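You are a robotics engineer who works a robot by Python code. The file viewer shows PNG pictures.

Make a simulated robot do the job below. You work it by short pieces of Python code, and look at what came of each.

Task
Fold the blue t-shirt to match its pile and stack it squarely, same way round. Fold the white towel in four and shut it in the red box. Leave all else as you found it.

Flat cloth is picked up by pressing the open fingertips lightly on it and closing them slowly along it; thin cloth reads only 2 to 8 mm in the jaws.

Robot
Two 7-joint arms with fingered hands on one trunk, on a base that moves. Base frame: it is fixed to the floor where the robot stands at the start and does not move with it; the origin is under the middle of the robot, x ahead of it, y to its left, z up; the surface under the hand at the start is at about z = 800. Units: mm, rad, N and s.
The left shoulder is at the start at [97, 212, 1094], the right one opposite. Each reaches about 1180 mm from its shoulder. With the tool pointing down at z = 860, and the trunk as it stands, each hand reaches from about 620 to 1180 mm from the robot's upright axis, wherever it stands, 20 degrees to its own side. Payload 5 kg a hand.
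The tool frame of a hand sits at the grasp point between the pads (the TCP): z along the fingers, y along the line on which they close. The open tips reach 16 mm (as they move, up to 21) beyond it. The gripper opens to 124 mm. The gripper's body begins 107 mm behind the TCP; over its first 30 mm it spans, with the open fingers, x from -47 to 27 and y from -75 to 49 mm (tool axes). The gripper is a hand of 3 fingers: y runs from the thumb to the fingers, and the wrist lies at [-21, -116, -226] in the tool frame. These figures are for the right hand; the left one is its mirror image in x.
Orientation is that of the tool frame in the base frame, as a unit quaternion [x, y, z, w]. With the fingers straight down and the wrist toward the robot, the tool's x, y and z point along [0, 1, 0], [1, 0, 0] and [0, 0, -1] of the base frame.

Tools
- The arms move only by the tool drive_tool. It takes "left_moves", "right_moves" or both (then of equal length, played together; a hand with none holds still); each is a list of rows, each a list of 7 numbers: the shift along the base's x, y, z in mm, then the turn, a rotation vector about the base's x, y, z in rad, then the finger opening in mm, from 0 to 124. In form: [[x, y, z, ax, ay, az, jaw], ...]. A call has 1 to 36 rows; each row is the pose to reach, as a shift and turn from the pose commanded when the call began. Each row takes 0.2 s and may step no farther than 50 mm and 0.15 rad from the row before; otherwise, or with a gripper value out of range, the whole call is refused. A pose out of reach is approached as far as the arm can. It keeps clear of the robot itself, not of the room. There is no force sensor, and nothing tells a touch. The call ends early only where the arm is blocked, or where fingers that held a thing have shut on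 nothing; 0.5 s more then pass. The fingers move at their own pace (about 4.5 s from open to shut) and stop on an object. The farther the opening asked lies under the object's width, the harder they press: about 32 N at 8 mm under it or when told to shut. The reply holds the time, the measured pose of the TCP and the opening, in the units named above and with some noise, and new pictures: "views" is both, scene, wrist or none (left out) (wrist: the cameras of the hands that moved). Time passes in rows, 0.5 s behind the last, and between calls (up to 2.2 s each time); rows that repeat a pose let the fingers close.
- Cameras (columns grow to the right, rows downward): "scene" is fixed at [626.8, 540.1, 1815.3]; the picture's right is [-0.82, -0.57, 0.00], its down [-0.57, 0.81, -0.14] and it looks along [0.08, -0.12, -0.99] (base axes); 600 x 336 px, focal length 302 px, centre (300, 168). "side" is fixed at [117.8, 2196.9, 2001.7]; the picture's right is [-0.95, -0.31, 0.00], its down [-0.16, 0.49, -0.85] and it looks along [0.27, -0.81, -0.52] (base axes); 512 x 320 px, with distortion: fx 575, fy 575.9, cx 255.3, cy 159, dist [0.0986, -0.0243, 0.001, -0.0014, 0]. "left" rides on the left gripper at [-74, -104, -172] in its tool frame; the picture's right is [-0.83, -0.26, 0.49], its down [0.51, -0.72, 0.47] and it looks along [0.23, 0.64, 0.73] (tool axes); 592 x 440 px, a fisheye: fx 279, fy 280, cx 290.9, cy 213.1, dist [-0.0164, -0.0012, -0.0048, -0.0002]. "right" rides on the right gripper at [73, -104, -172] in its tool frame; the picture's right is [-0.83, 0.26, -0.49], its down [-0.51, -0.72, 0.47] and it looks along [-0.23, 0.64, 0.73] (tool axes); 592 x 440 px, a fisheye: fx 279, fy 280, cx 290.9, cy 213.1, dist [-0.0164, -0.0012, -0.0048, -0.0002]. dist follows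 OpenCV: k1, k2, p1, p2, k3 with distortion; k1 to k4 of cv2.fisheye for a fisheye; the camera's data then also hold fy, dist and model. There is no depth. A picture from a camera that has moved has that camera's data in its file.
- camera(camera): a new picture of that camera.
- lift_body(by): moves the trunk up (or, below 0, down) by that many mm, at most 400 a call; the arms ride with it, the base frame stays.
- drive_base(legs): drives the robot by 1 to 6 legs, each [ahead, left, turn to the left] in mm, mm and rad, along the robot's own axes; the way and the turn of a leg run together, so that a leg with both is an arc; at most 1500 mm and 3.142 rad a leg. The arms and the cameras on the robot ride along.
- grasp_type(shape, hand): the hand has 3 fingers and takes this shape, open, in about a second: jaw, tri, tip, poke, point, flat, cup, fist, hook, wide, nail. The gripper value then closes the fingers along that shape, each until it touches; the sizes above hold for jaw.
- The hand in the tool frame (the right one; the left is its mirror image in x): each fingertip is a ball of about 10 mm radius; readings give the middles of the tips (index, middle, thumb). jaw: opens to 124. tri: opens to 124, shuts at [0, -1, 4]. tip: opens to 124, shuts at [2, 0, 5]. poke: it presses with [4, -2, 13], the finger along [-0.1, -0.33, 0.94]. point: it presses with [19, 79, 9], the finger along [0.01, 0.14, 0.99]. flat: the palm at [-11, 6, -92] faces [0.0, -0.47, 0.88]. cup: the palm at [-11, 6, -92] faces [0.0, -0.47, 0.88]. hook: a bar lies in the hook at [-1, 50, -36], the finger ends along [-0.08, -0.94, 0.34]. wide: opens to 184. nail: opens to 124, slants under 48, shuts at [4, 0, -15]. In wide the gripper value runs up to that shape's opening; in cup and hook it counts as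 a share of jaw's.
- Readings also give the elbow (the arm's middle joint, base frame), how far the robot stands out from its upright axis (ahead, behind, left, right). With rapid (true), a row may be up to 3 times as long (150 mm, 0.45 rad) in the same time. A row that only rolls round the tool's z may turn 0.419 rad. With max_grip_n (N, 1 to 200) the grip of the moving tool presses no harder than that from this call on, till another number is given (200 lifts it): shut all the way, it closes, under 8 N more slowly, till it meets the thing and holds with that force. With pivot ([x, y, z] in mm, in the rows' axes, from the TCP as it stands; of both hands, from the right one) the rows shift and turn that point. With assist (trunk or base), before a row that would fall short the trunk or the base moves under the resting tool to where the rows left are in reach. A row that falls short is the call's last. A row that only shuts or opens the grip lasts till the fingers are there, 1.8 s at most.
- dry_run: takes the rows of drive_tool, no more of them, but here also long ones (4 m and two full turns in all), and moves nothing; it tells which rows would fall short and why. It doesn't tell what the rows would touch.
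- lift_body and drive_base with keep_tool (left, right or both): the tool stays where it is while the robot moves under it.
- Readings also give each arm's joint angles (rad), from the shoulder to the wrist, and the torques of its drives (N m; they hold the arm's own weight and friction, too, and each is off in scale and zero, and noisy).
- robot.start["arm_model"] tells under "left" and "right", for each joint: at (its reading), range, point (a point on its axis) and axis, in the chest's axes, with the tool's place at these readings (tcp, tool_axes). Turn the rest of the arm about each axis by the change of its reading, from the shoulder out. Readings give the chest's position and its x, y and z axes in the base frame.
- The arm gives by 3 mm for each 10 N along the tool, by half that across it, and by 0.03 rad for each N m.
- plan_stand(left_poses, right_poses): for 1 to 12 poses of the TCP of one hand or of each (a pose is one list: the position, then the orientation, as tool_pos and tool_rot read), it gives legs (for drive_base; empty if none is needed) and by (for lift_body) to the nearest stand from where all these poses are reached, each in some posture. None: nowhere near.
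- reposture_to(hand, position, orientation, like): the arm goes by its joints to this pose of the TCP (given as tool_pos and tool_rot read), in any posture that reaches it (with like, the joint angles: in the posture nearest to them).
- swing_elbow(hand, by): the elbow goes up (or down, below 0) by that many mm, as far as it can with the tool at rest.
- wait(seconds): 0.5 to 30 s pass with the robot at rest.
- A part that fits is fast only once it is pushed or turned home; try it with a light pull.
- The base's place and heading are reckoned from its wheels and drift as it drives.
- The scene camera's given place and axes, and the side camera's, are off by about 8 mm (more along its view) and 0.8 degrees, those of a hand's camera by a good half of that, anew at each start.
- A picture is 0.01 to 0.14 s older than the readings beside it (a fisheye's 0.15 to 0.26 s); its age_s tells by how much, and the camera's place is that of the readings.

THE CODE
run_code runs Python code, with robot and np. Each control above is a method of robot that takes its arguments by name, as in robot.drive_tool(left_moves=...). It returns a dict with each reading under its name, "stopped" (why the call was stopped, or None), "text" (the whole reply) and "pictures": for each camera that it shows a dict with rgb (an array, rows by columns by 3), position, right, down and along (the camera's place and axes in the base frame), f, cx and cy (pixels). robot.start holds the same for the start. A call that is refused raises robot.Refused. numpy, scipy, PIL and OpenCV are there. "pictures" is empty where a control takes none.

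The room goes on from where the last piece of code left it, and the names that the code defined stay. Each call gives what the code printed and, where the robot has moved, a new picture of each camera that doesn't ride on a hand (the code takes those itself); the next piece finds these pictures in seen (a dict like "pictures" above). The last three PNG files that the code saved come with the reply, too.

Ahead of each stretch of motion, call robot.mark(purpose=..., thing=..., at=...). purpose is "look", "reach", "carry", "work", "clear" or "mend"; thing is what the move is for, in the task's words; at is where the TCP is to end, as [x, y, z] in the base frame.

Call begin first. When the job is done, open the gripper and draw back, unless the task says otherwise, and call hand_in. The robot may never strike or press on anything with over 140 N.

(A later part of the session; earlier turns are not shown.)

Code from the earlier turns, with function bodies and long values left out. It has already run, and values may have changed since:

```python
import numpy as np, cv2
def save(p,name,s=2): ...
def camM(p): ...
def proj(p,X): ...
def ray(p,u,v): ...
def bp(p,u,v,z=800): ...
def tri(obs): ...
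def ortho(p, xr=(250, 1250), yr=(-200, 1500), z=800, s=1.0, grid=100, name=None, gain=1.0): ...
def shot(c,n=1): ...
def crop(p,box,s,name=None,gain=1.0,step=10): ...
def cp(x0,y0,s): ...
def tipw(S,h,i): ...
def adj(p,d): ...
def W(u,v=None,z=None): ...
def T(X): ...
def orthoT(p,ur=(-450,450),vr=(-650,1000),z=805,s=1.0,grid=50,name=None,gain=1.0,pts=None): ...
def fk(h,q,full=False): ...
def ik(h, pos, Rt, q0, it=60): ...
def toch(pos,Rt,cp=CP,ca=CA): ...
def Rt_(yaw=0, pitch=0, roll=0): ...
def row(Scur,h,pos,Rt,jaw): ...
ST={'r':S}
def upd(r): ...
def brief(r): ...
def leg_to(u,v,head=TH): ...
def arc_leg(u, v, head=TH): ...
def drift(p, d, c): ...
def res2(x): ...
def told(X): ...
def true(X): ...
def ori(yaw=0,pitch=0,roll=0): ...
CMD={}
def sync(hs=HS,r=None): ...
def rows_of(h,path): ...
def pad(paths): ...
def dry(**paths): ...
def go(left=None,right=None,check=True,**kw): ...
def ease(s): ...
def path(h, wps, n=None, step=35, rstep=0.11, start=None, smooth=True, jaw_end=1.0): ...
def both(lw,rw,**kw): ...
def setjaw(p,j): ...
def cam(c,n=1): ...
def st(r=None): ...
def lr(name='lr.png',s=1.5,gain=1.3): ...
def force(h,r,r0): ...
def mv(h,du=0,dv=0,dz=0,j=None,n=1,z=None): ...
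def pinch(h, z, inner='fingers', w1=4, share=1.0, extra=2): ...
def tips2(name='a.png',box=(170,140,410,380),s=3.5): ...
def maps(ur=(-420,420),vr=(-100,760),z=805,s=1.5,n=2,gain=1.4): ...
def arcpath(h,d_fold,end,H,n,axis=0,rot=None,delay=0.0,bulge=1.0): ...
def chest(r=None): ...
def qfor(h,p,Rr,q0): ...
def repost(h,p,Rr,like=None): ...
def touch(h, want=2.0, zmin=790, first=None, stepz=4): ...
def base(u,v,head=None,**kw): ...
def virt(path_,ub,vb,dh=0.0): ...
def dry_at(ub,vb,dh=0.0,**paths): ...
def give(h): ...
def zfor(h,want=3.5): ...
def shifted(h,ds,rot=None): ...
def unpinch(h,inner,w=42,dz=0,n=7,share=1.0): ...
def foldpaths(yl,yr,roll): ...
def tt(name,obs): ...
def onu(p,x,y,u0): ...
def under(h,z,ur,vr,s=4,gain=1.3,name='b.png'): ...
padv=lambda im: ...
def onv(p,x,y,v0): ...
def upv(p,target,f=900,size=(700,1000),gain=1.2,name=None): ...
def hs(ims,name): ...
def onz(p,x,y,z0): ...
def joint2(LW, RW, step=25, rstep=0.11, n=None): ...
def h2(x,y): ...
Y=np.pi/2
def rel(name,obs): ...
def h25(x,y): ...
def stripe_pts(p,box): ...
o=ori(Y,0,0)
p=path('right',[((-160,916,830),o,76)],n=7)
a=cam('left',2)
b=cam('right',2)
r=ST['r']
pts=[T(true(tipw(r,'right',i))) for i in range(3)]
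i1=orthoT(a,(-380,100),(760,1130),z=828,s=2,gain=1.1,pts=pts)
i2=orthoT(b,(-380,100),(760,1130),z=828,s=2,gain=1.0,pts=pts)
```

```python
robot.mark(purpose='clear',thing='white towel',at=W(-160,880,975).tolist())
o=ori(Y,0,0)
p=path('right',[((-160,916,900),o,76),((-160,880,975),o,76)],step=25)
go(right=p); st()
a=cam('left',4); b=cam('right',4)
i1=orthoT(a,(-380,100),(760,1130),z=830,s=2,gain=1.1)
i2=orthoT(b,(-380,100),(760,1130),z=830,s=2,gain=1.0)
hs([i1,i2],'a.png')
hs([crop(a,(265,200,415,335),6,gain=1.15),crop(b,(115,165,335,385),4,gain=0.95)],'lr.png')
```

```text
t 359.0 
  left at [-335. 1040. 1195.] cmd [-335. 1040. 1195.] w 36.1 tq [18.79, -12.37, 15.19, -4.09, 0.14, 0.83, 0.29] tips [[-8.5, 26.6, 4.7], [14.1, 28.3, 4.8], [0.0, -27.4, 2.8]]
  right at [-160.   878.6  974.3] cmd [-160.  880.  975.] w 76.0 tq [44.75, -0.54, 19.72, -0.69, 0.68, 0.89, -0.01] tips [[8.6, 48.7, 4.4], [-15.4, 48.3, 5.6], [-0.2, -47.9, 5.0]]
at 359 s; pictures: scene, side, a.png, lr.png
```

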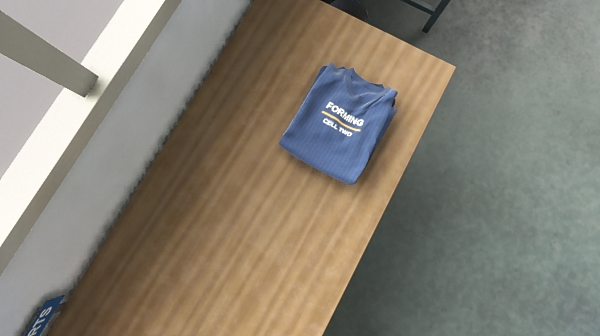

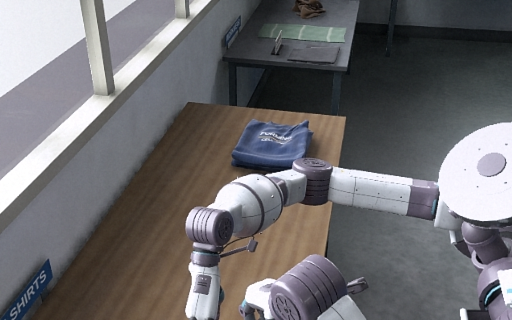

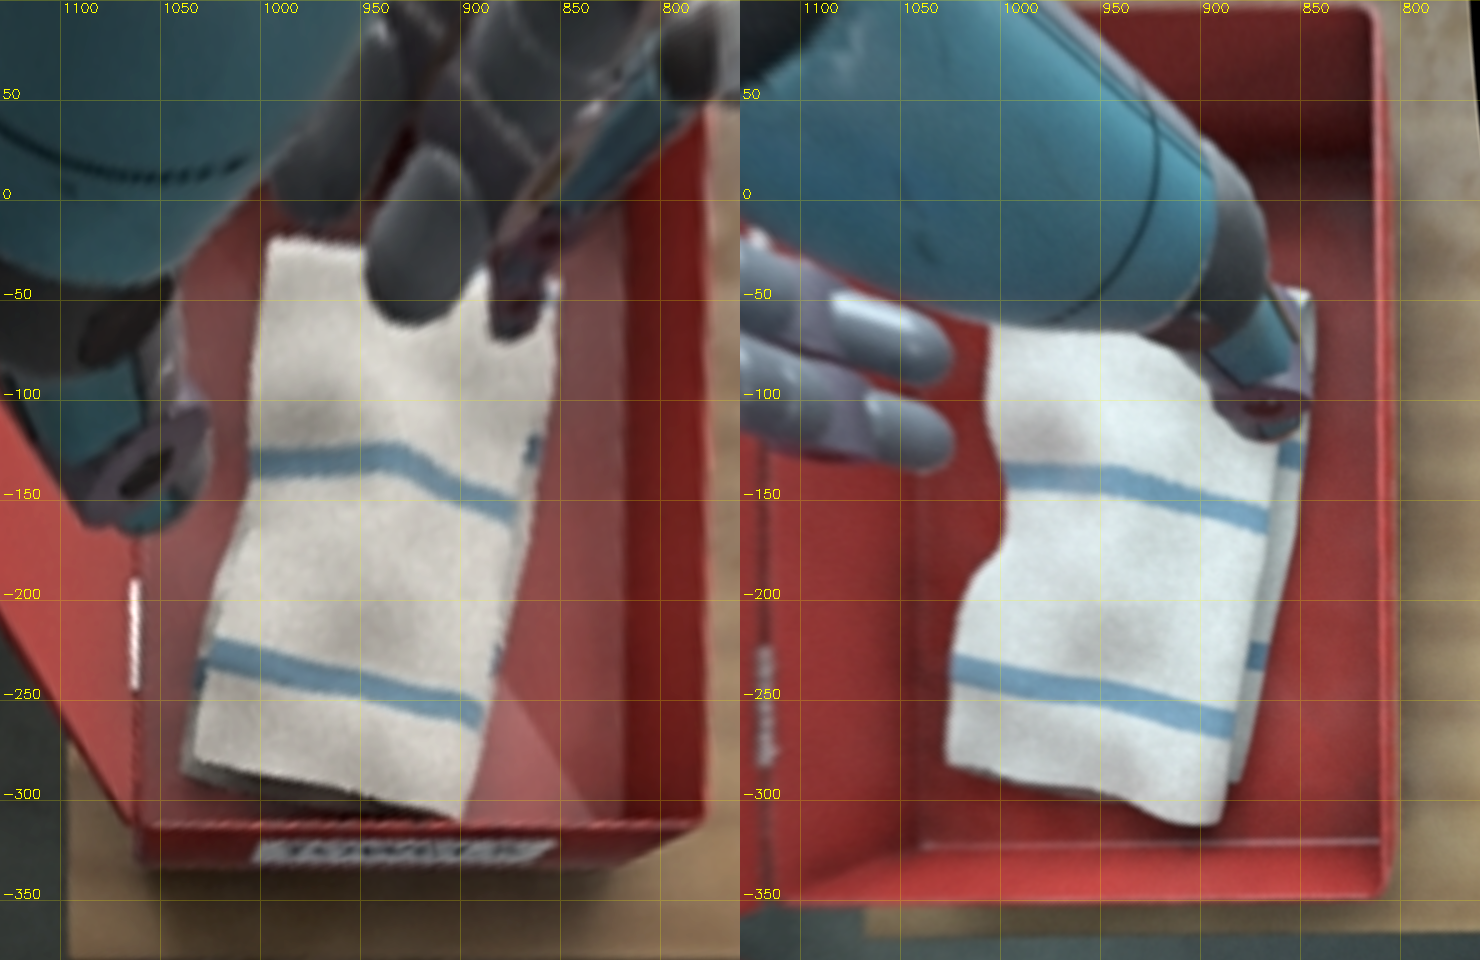

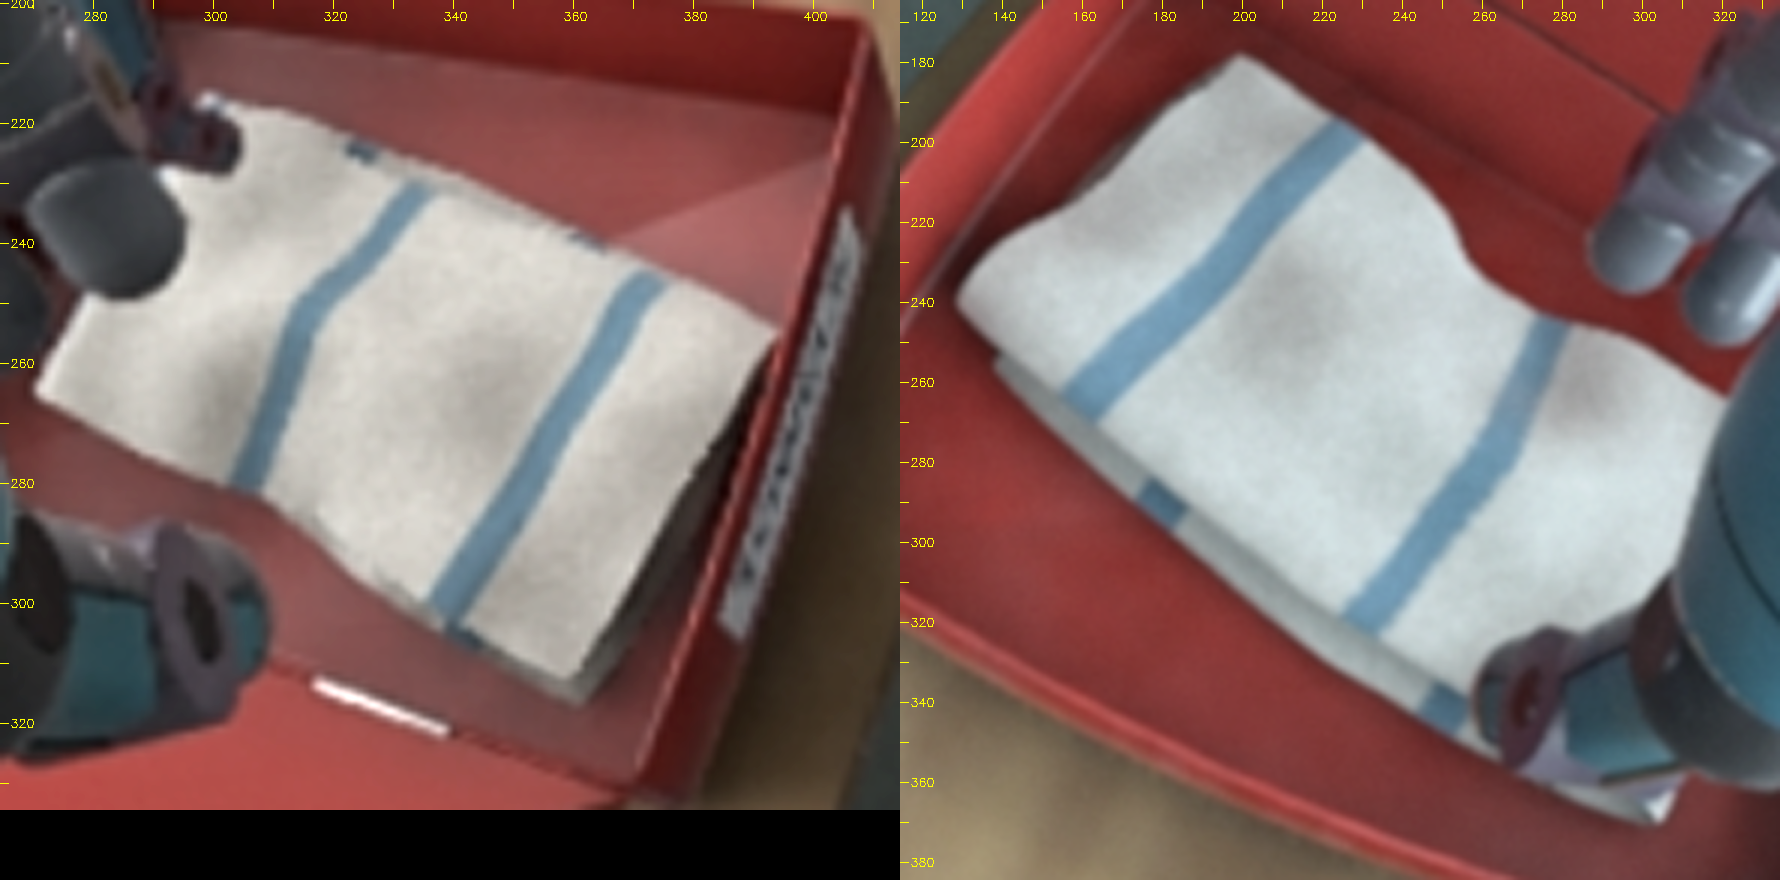

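```python
def stripe(p,z,u0,vs):
    us=np.arange(u0-45,u0+45,1.0); out=[]
    for v in vs:
        uv=proj(p,W(np.stack([us,np.full_like(us,v),np.full_like(us,z)],-1))).astype(np.float32)
        c=cv2.remap(p['rgb'].astype(np.float32),uv[None,:,0],uv[None,:,1],cv2.INTER_LINEAR)[0]
        s=np.clip(c[:,2]-c[:,0]-20,0,None)
        out.append((us*s).sum()/s.sum() if s.sum()>30 else np.nan)
    return np.array(out)
vs=np.arange(880,1021,15)
for u0 in (-145,-245):
    zs=np.arange(810,890,2.0)
    D=np.array([stripe(a,z,u0,vs)-stripe(b,z,u0,vs) for z in zs])
    print(u0,[(int(v),None if np.all(np.isnan(D[:,i])) else int(zs[np.nanargmin(np.abs(D[:,i]))])) for i,v in enumerate(vs)])
hs([crop(a,(140,250,400,380),5,gain=1.2)],'a.png')
hs([crop(b,(160,0,560,200),4,gain=1.1)],'b.png')
```

```text
-145 [(880, 836), (895, 838), (910, 842), (925, 850), (940, 862), (955, 860), (970, 852), (985, 844), (1000, 824), (1015, None)]
-245 [(880, None), (895, 838), (910, 838), (925, 836), (940, 836), (955, 838), (970, 840), (985, 840), (1000, 840), (1015, 840)]
at 359 s; pictures: a.png, b.png
```

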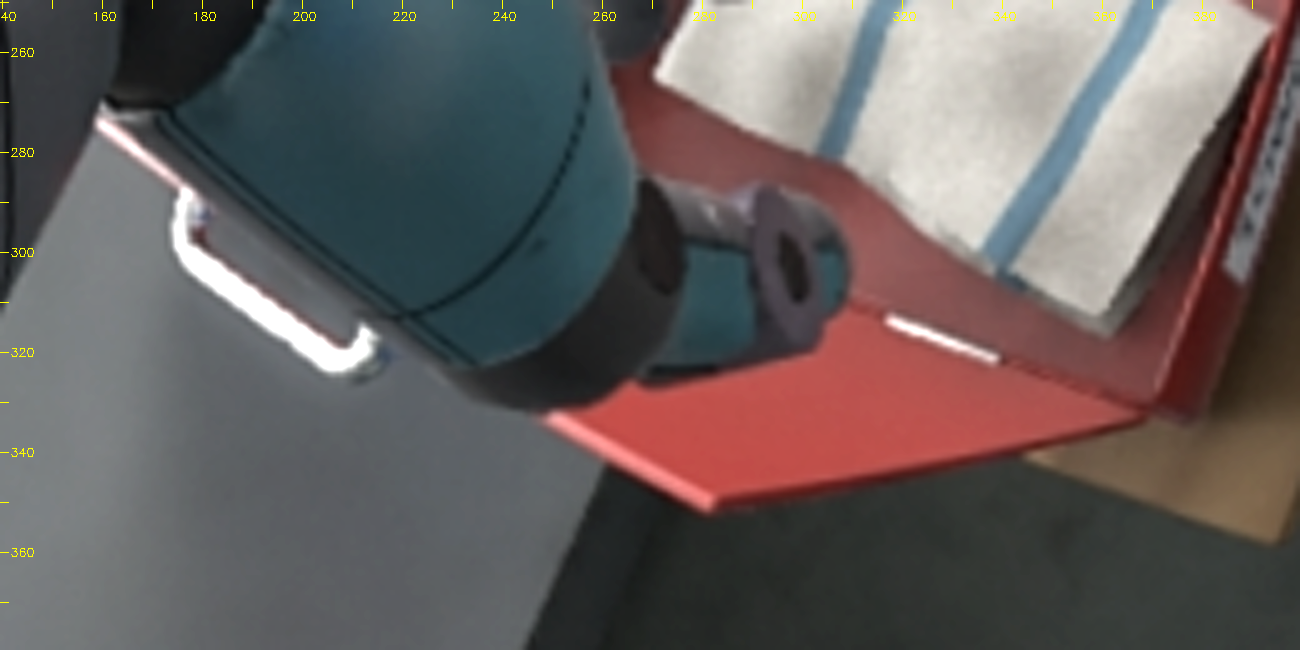

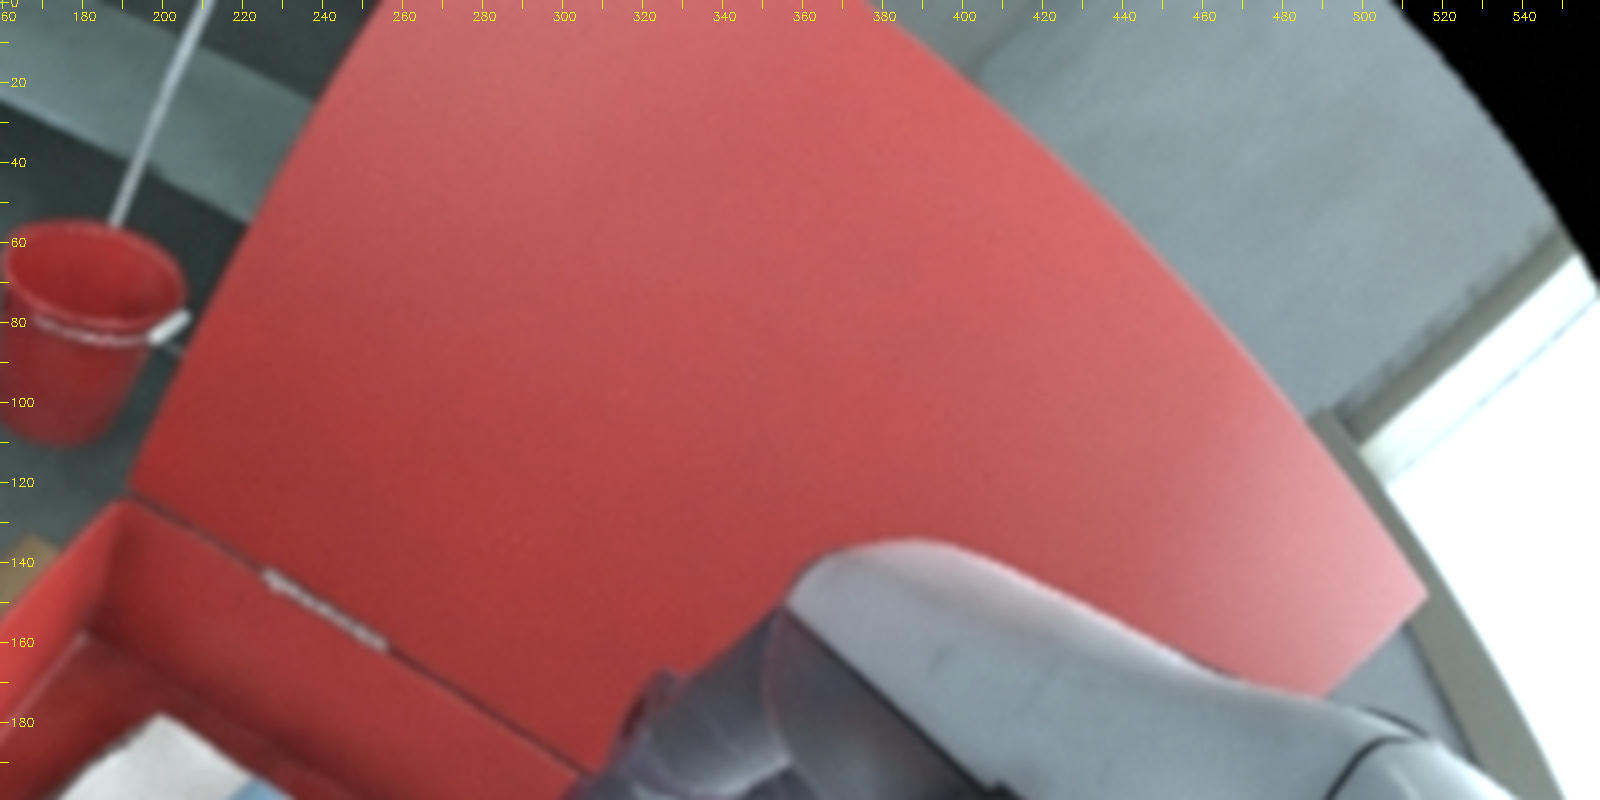

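```python
robot.mark(purpose='work',thing='white towel',at=W(-135,942,830).tolist())
o=ori(Y-0.1,0.04,0)
p=path('right',[((-135,942,915),o,16),((-135,942,836),o,14)],n=14)
go(right=p); st()
touch('right',want=3,zmin=824,stepz=4)
a=cam('left',2); b=cam('right',2)
hs([crop(a,(255,200,415,335),6,gain=1.15),crop(b,(60,100,420,420),2.5,gain=0.95)],'lr.png')
```

```text
t 362.2 
  left at [-335.1 1039.9 1195.2] cmd [-335. 1040. 1195.] w 36.1 tq [19.13, -11.9, 15.65, -3.36, 0.22, 1.11, 0.23] tips [[-8.5, 26.6, 4.7], [14.1, 28.3, 4.8], [0.0, -27.4, 2.8]]
  right at [-134.9  941.4  836.4] cmd [-135.  942.  836.] w 14.4 tq [43.64, -2.12, 17.71, 2.03, 0.36, 0.71, 0.06] tips [[8.8, 17.2, 5.1], [-16.3, 17.1, 5.0], [0.6, -17.0, 3.3]]
right give 2.4 tips [[-142.3, 958.2, 827.7], [-116.6, 957.0, 828.9], [-136.7, 924.4, 829.2]]
at 364 s; pictures: scene, side, lr.png
```

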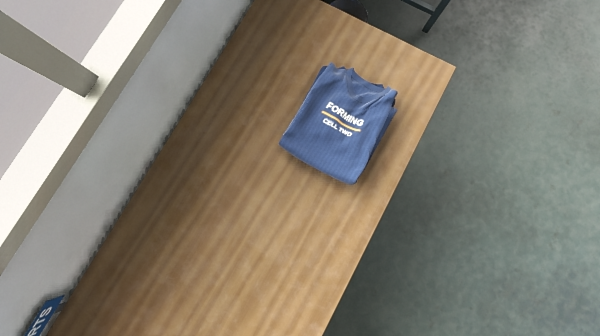

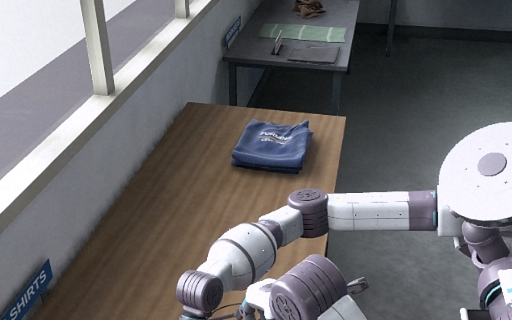

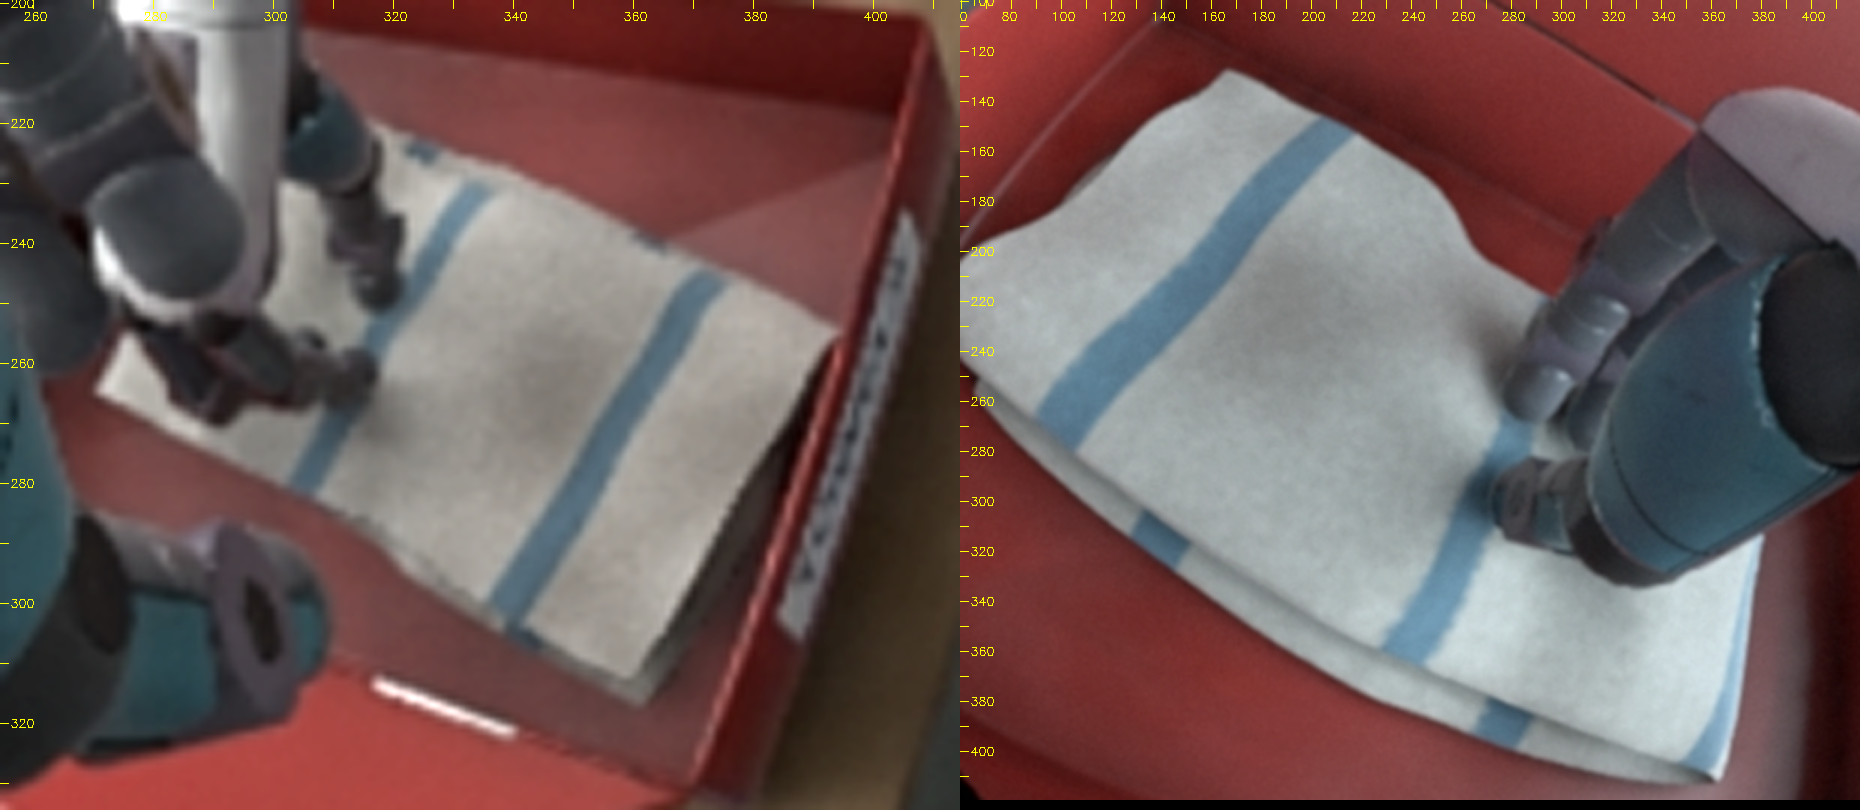

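```python
go(right=mv('right',j=36,n=5,dz=-1),check=False); st()
robot.mark(purpose='clear',thing='white towel',at=W(-160,880,975).tolist())
o=ori(Y,0,0)
p=path('right',[((-135,942,900),CMD['right'][1],36),((-160,880,975),o,60)],step=25)
go(right=p); st()
a=cam('left',4); b=cam('right',4)
i1=orthoT(a,(-380,100),(760,1130),z=835,s=2,gain=1.1)
i2=orthoT(b,(-380,100),(760,1130),z=835,s=2,gain=1.0)
hs([i1,i2],'a.png')
hs([crop(a,(265,200,415,335),6,gain=1.15),crop(b,(115,165,335,385),4,gain=0.95)],'lr.png')
for u0 in (-145,-245):
    zs=np.arange(810,890,2.0)
    D=np.array([stripe(a,z,u0,vs)-stripe(b,z,u0,vs) for z in zs])
    print(u0,[(int(v),None if np.all(np.isnan(D[:,i])) else int(zs[np.nanargmin(np.abs(D[:,i]))])) for i,v in enumerate(vs)])
```

```text
t 365.2 
  left at [-335.3 1039.7 1195.3] cmd [-335. 1040. 1195.] w 36.1 tq [18.45, -13.58, 16.26, -4.16, 0.28, 0.87, 0.38] tips [[-8.5, 26.6, 4.7], [14.1, 28.3, 4.8], [0.0, -27.4, 2.8]]
  right at [-134.5  941.2  830. ] cmd [-135.  942.  829.] w 38.0 tq [42.28, -1.91, 16.85, 1.52, 0.35, 0.62, -0.02] tips [[7.8, 25.6, 3.9], [-15.8, 28.0, 4.1], [0.8, -23.9, 1.6]]
t 367.8 
  left at [-334.9 1039.9 1194.9] cmd [-335. 1040. 1195.] w 36.1 tq [18.96, -13.9, 15.72, -3.56, 0.09, 1.03, 0.12] tips [[-8.5, 26.6, 4.7], [14.1, 28.3, 4.8], [0.0, -27.4, 2.8]]
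  right at [-160.1  878.8  974.4] cmd [-160.  880.  975.] w 56.2 tq [44.61, -0.84, 19.7, -0.35, 0.68, 0.86, 0.02] tips [[9.6, 38.7, 4.6], [-15.6, 38.6, 4.5], [0.3, -39.3, 3.1]]
-145 [(880, 868), (895, 840), (910, 840), (925, 858), (940, 866), (955, 872), (970, 858), (985, 842), (1000, 822), (1015, None)]
-245 [(880, None), (895, 838), (910, 840), (925, 838), (940, 838), (955, 840), (970, 842), (985, 842), (1000, 842), (1015, 842)]
at 368 s; pictures: scene, side, a.png, lr.png
```

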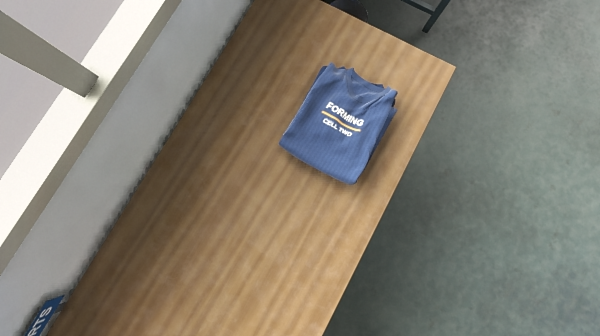

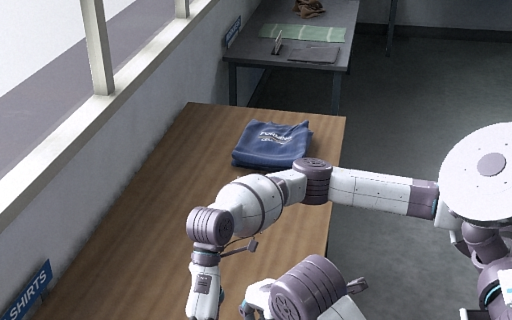

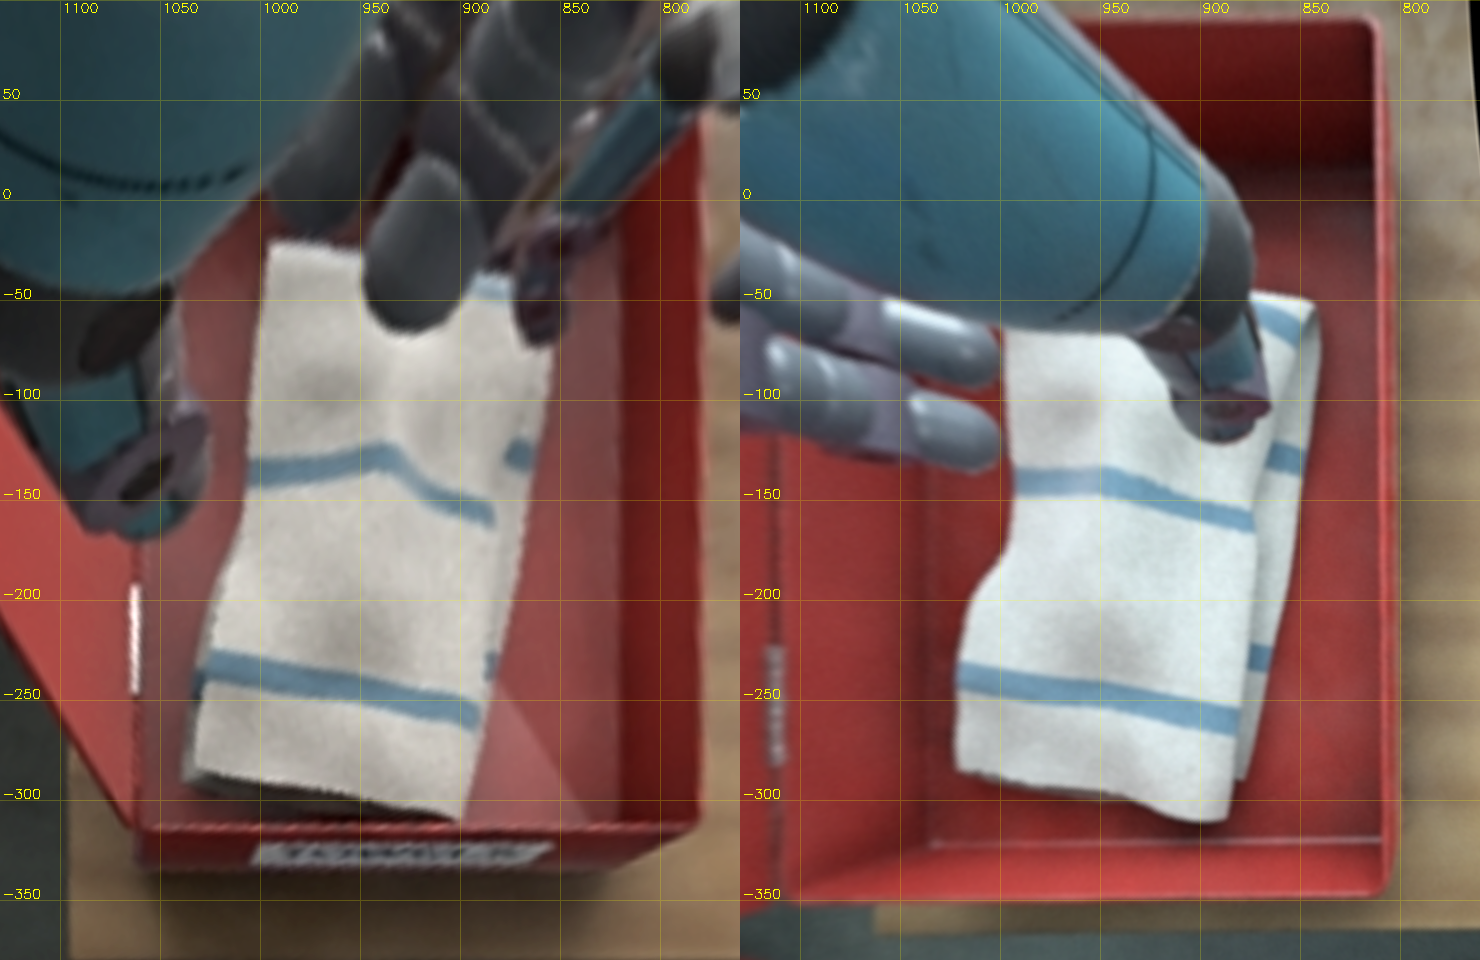

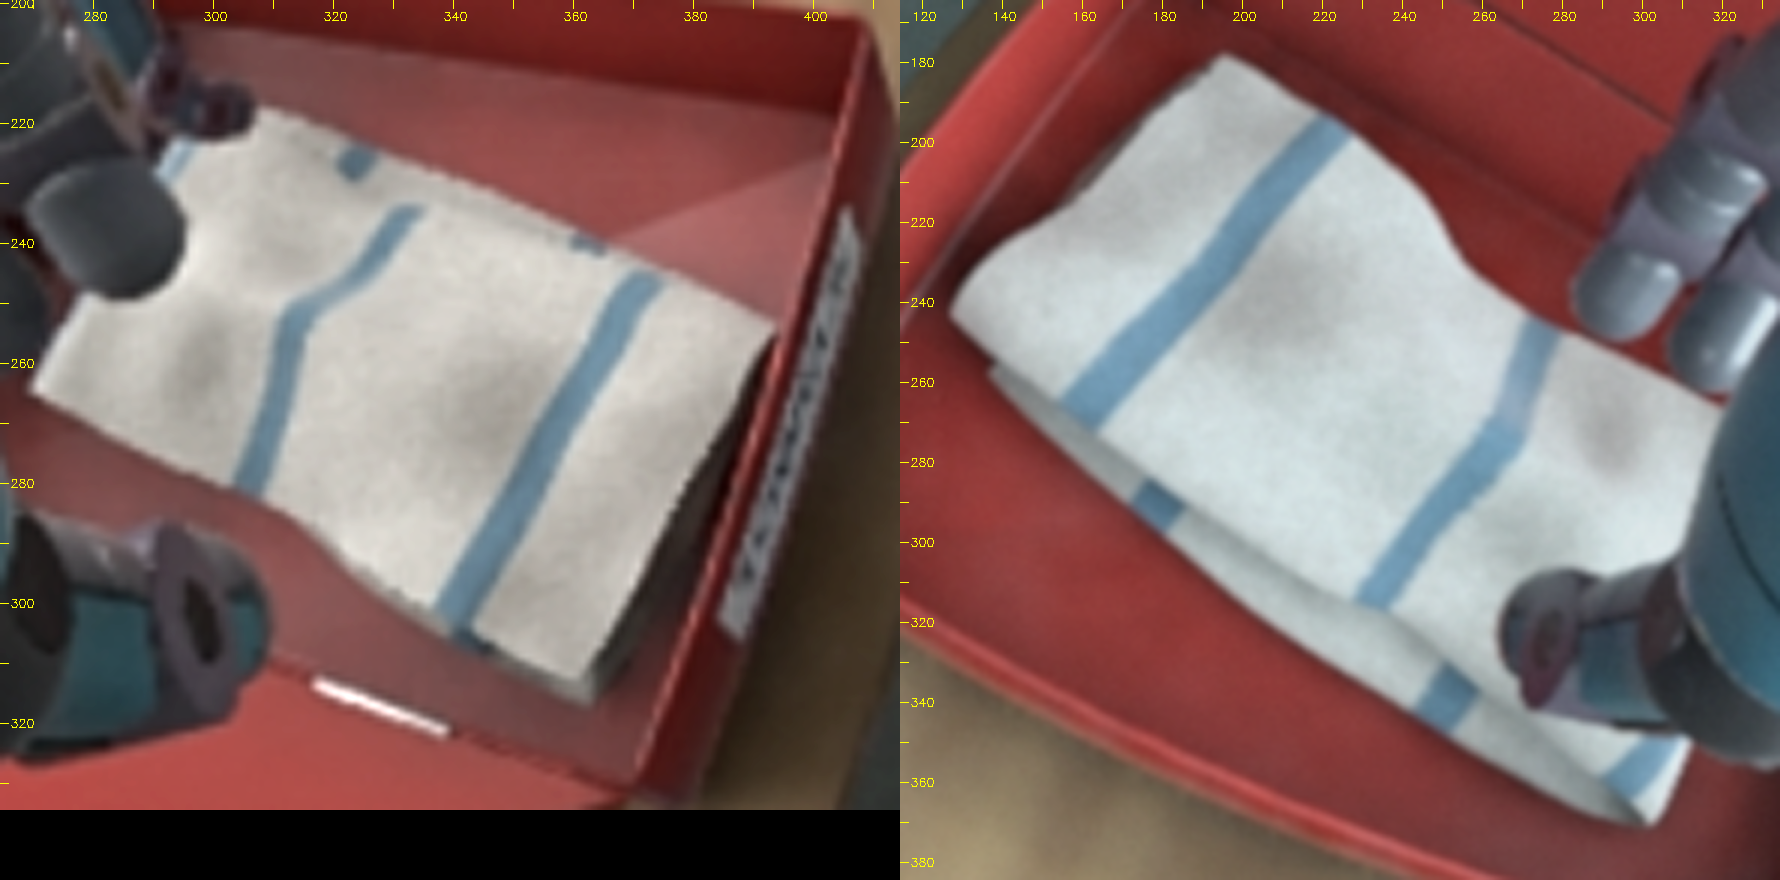

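```python
robot.mark(purpose='mend',thing='white towel',at=W(-130,934,830).tolist())
o=ori(Y-0.1,0.05,0)
p=path('right',[((-130,944,915),o,54),((-130,944,835),o,54)],n=11)
go(right=p); st()
touch('right',want=3,zmin=824,stepz=4)
a=cam('left',2); b=cam('right',2)
hs([crop(a,(255,200,415,335),6,gain=1.15),crop(b,(60,100,420,420),2.5,gain=0.95)],'lr.png')
```

```text
t 370.7 
  left at [-335.1 1039.9 1195.1] cmd [-335. 1040. 1195.] w 36.1 tq [18.66, -13.53, 16.38, -4.42, 0.3, 0.92, 0.27] tips [[-8.5, 26.6, 4.7], [14.1, 28.3, 4.8], [0.0, -27.4, 2.8]]
  right at [-129.2  942.8  834.5] cmd [-130.  944.  835.] w 54.0 tq [44.33, -1.89, 18.57, 2.08, 0.5, 0.92, 0.11] tips [[8.1, 35.9, 5.1], [-16.6, 37.4, 5.6], [0.1, -37.9, 3.5]]
right give 2.4 tips [[-134.1, 979.2, 826.0], [-109.4, 978.3, 825.7], [-132.5, 905.9, 825.4]]
at 372 s; pictures: scene, side, lr.png
```

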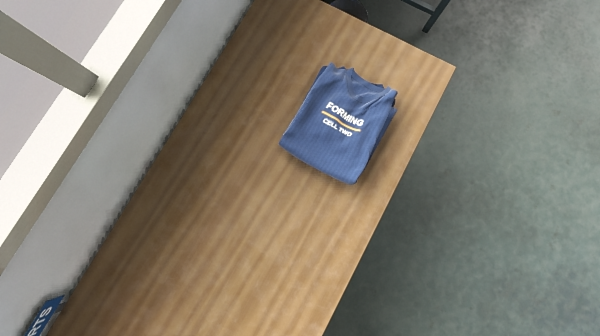

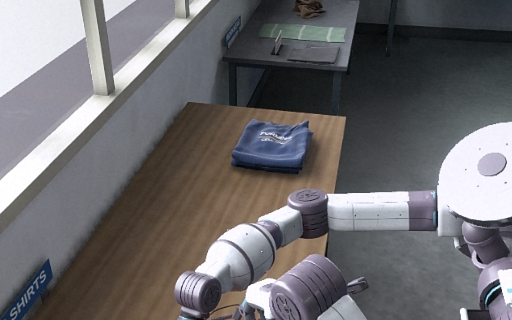

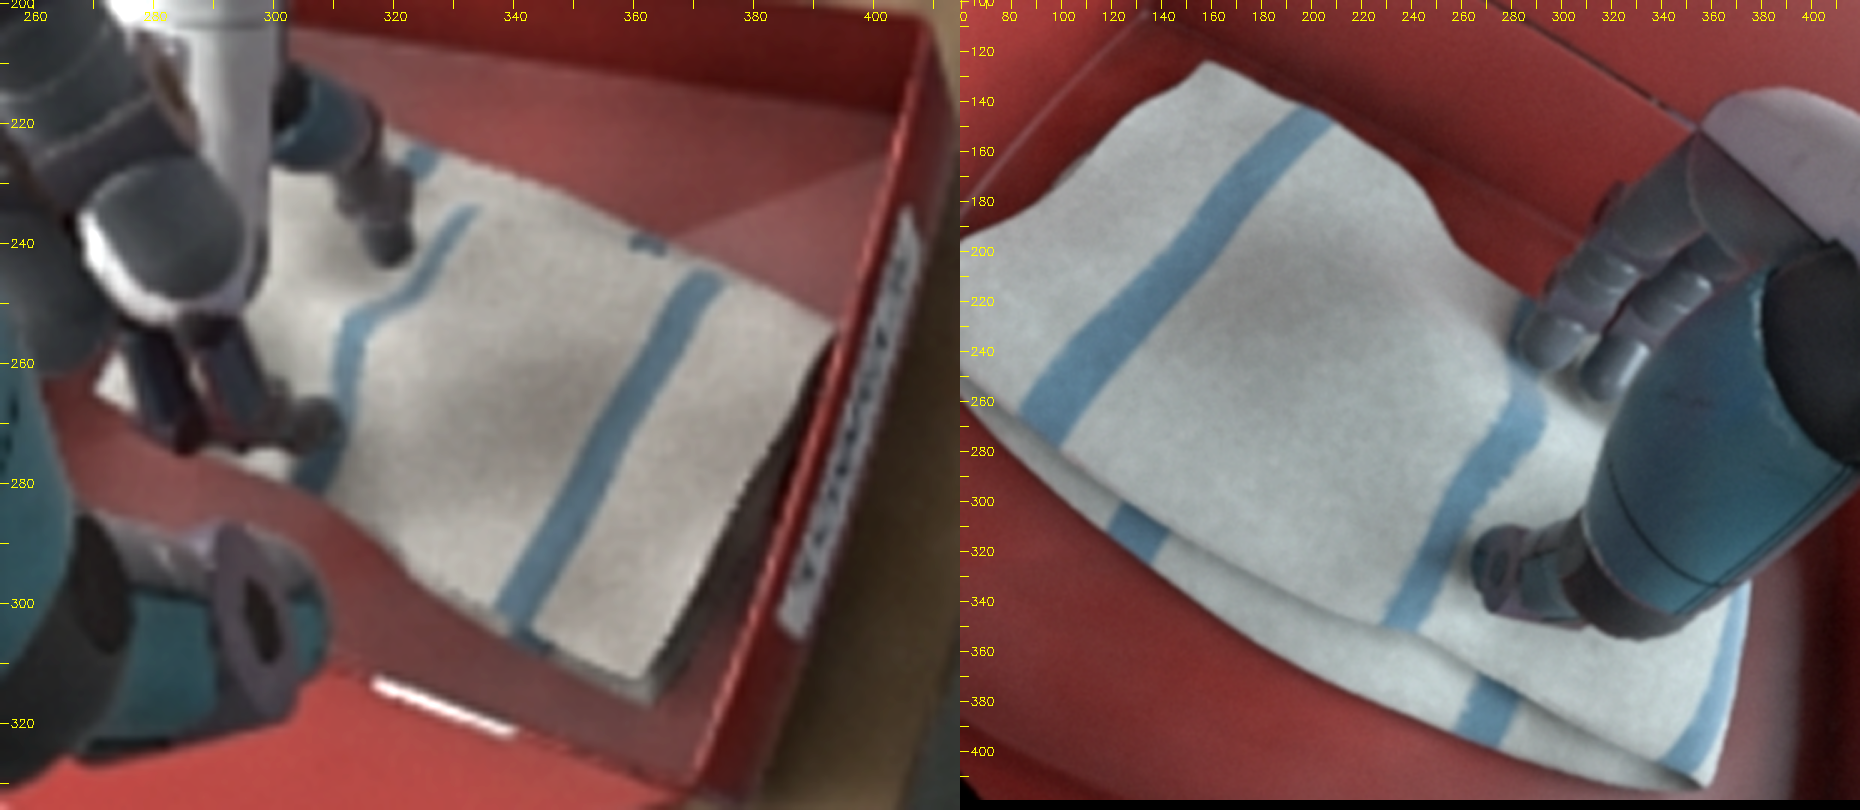

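```python
go(right=mv('right',dv=-8,du=-1,j=84,n=8,dz=-1.5),check=False); st(); print(give('right'))
a=cam('left',2); b=cam('right',2)
hs([crop(a,(255,200,415,335),6,gain=1.15),crop(b,(60,100,420,430),2.5,gain=0.95)],'lr.png')
```

```text
t 373.7 
  left at [-335.6 1039.5 1195.5] cmd [-335. 1040. 1195.] w 36.1 tq [19.15, -13.9, 15.9, -2.92, 0.37, 1.03, 0.12] tips [[-8.5, 26.6, 4.7], [14.1, 28.3, 4.8], [0.0, -27.4, 2.8]]
  right at [-131.4  934.8  828.1] cmd [-131.   936.   825.5] w 79.4 tq [41.03, -2.95, 16.2, 1.82, 0.4, 0.95, 0.01] tips [[7.4, 46.6, 5.6], [-15.2, 50.5, 3.7], [-0.5, -52.7, 2.2]]
2.6000000000000227
at 374 s; pictures: scene, side, lr.png
```

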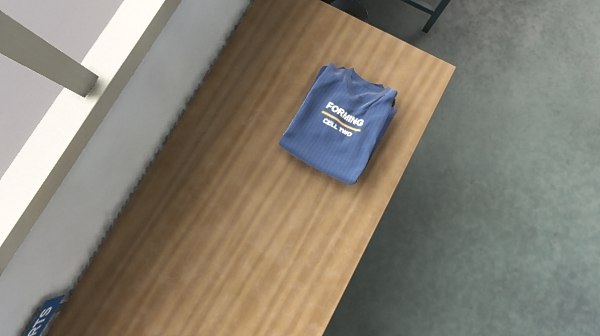

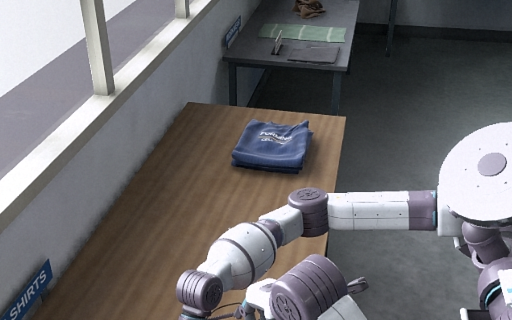

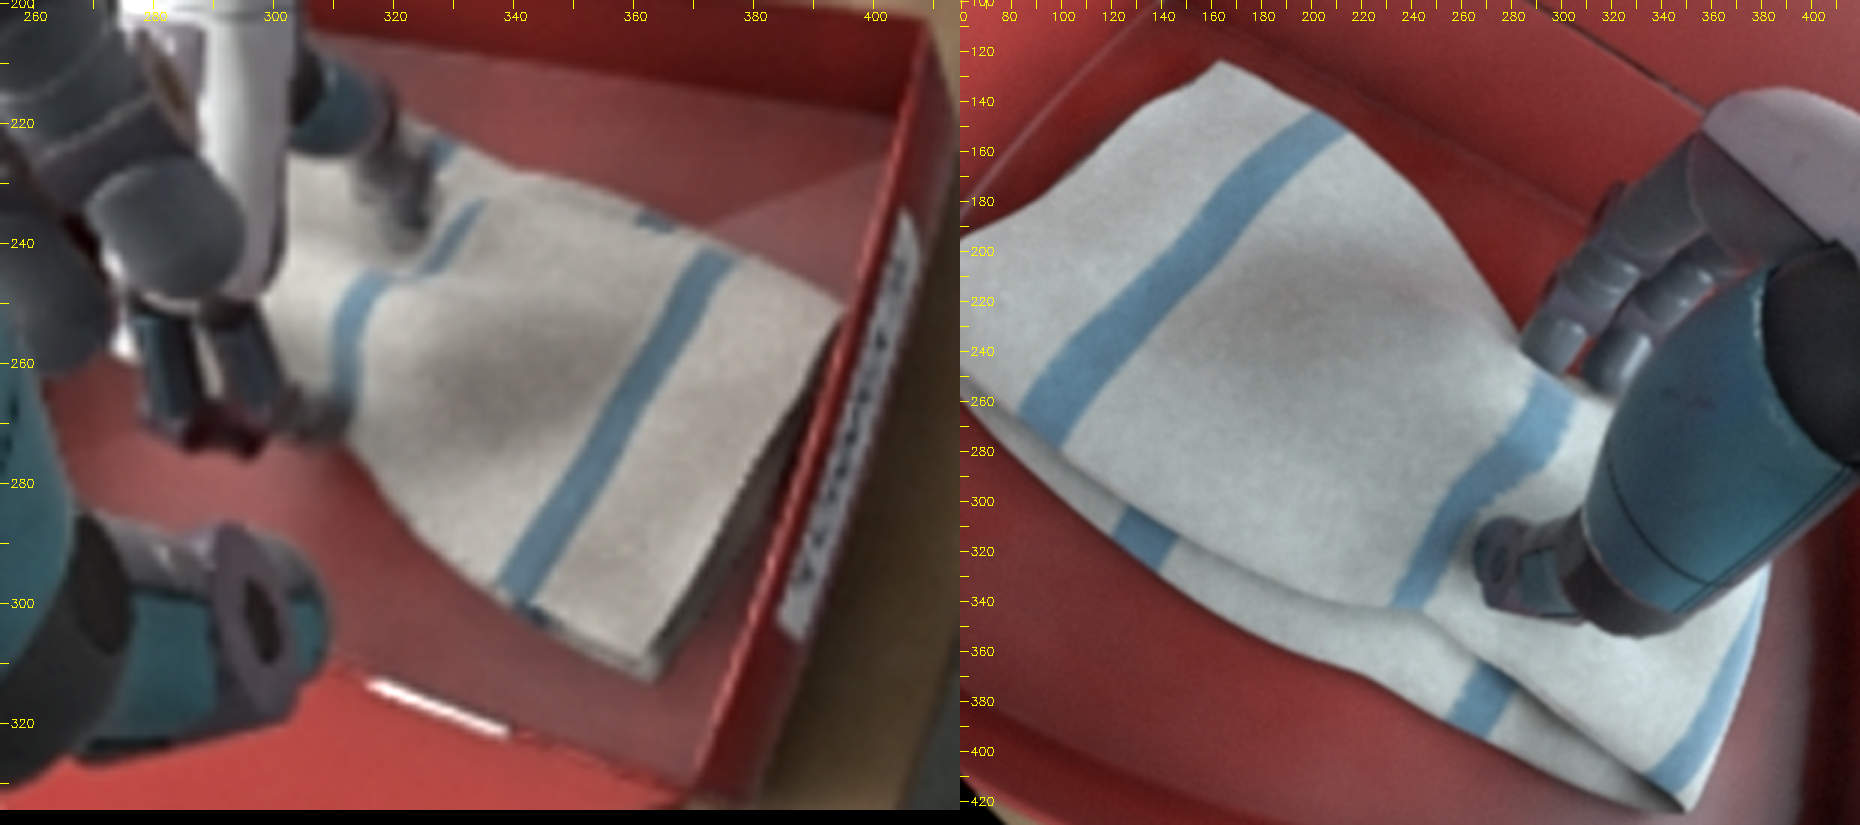

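```python
a=cam('left',4); b=cam('right',4)
r=ST['r']; pts=[T(true(tipw(r,'right',i))) for i in range(3)]; print(np.round(pts,1))
i1=orthoT(a,(-340,20),(800,1080),z=828,s=2.8,gain=1.2,pts=pts)
i2=orthoT(b,(-340,20),(800,1080),z=828,s=2.8,gain=1.0,pts=pts)
hs([i1,i2],'a.png')
for u0 in (-145,-245):
    zs=np.arange(810,900,2.0)
    D=np.array([stripe(a,z,u0,vs)-stripe(b,z,u0,vs) for z in zs])
    print(u0,[(int(v),None if np.all(np.isnan(D[:,i])) else int(zs[np.nanargmin(np.abs(D[:,i]))])) for i,v in enumerate(vs)])
hs([crop(b,(180,170,400,400),5,gain=1.1)],'b.png')
```

```text
[[-134.3  982.1  824.3]
 [-111.4  983.7  826.4]
 [-135.9  882.4  823.9]]
-145 [(880, None), (895, None), (910, None), (925, 850), (940, 846), (955, 878), (970, None), (985, None), (1000, None), (1015, None)]
-245 [(880, 820), (895, 836), (910, 834), (925, 836), (940, 836), (955, 838), (970, 838), (985, 838), (1000, 838), (1015, None)]
at 374 s; pictures: a.png, b.png
```

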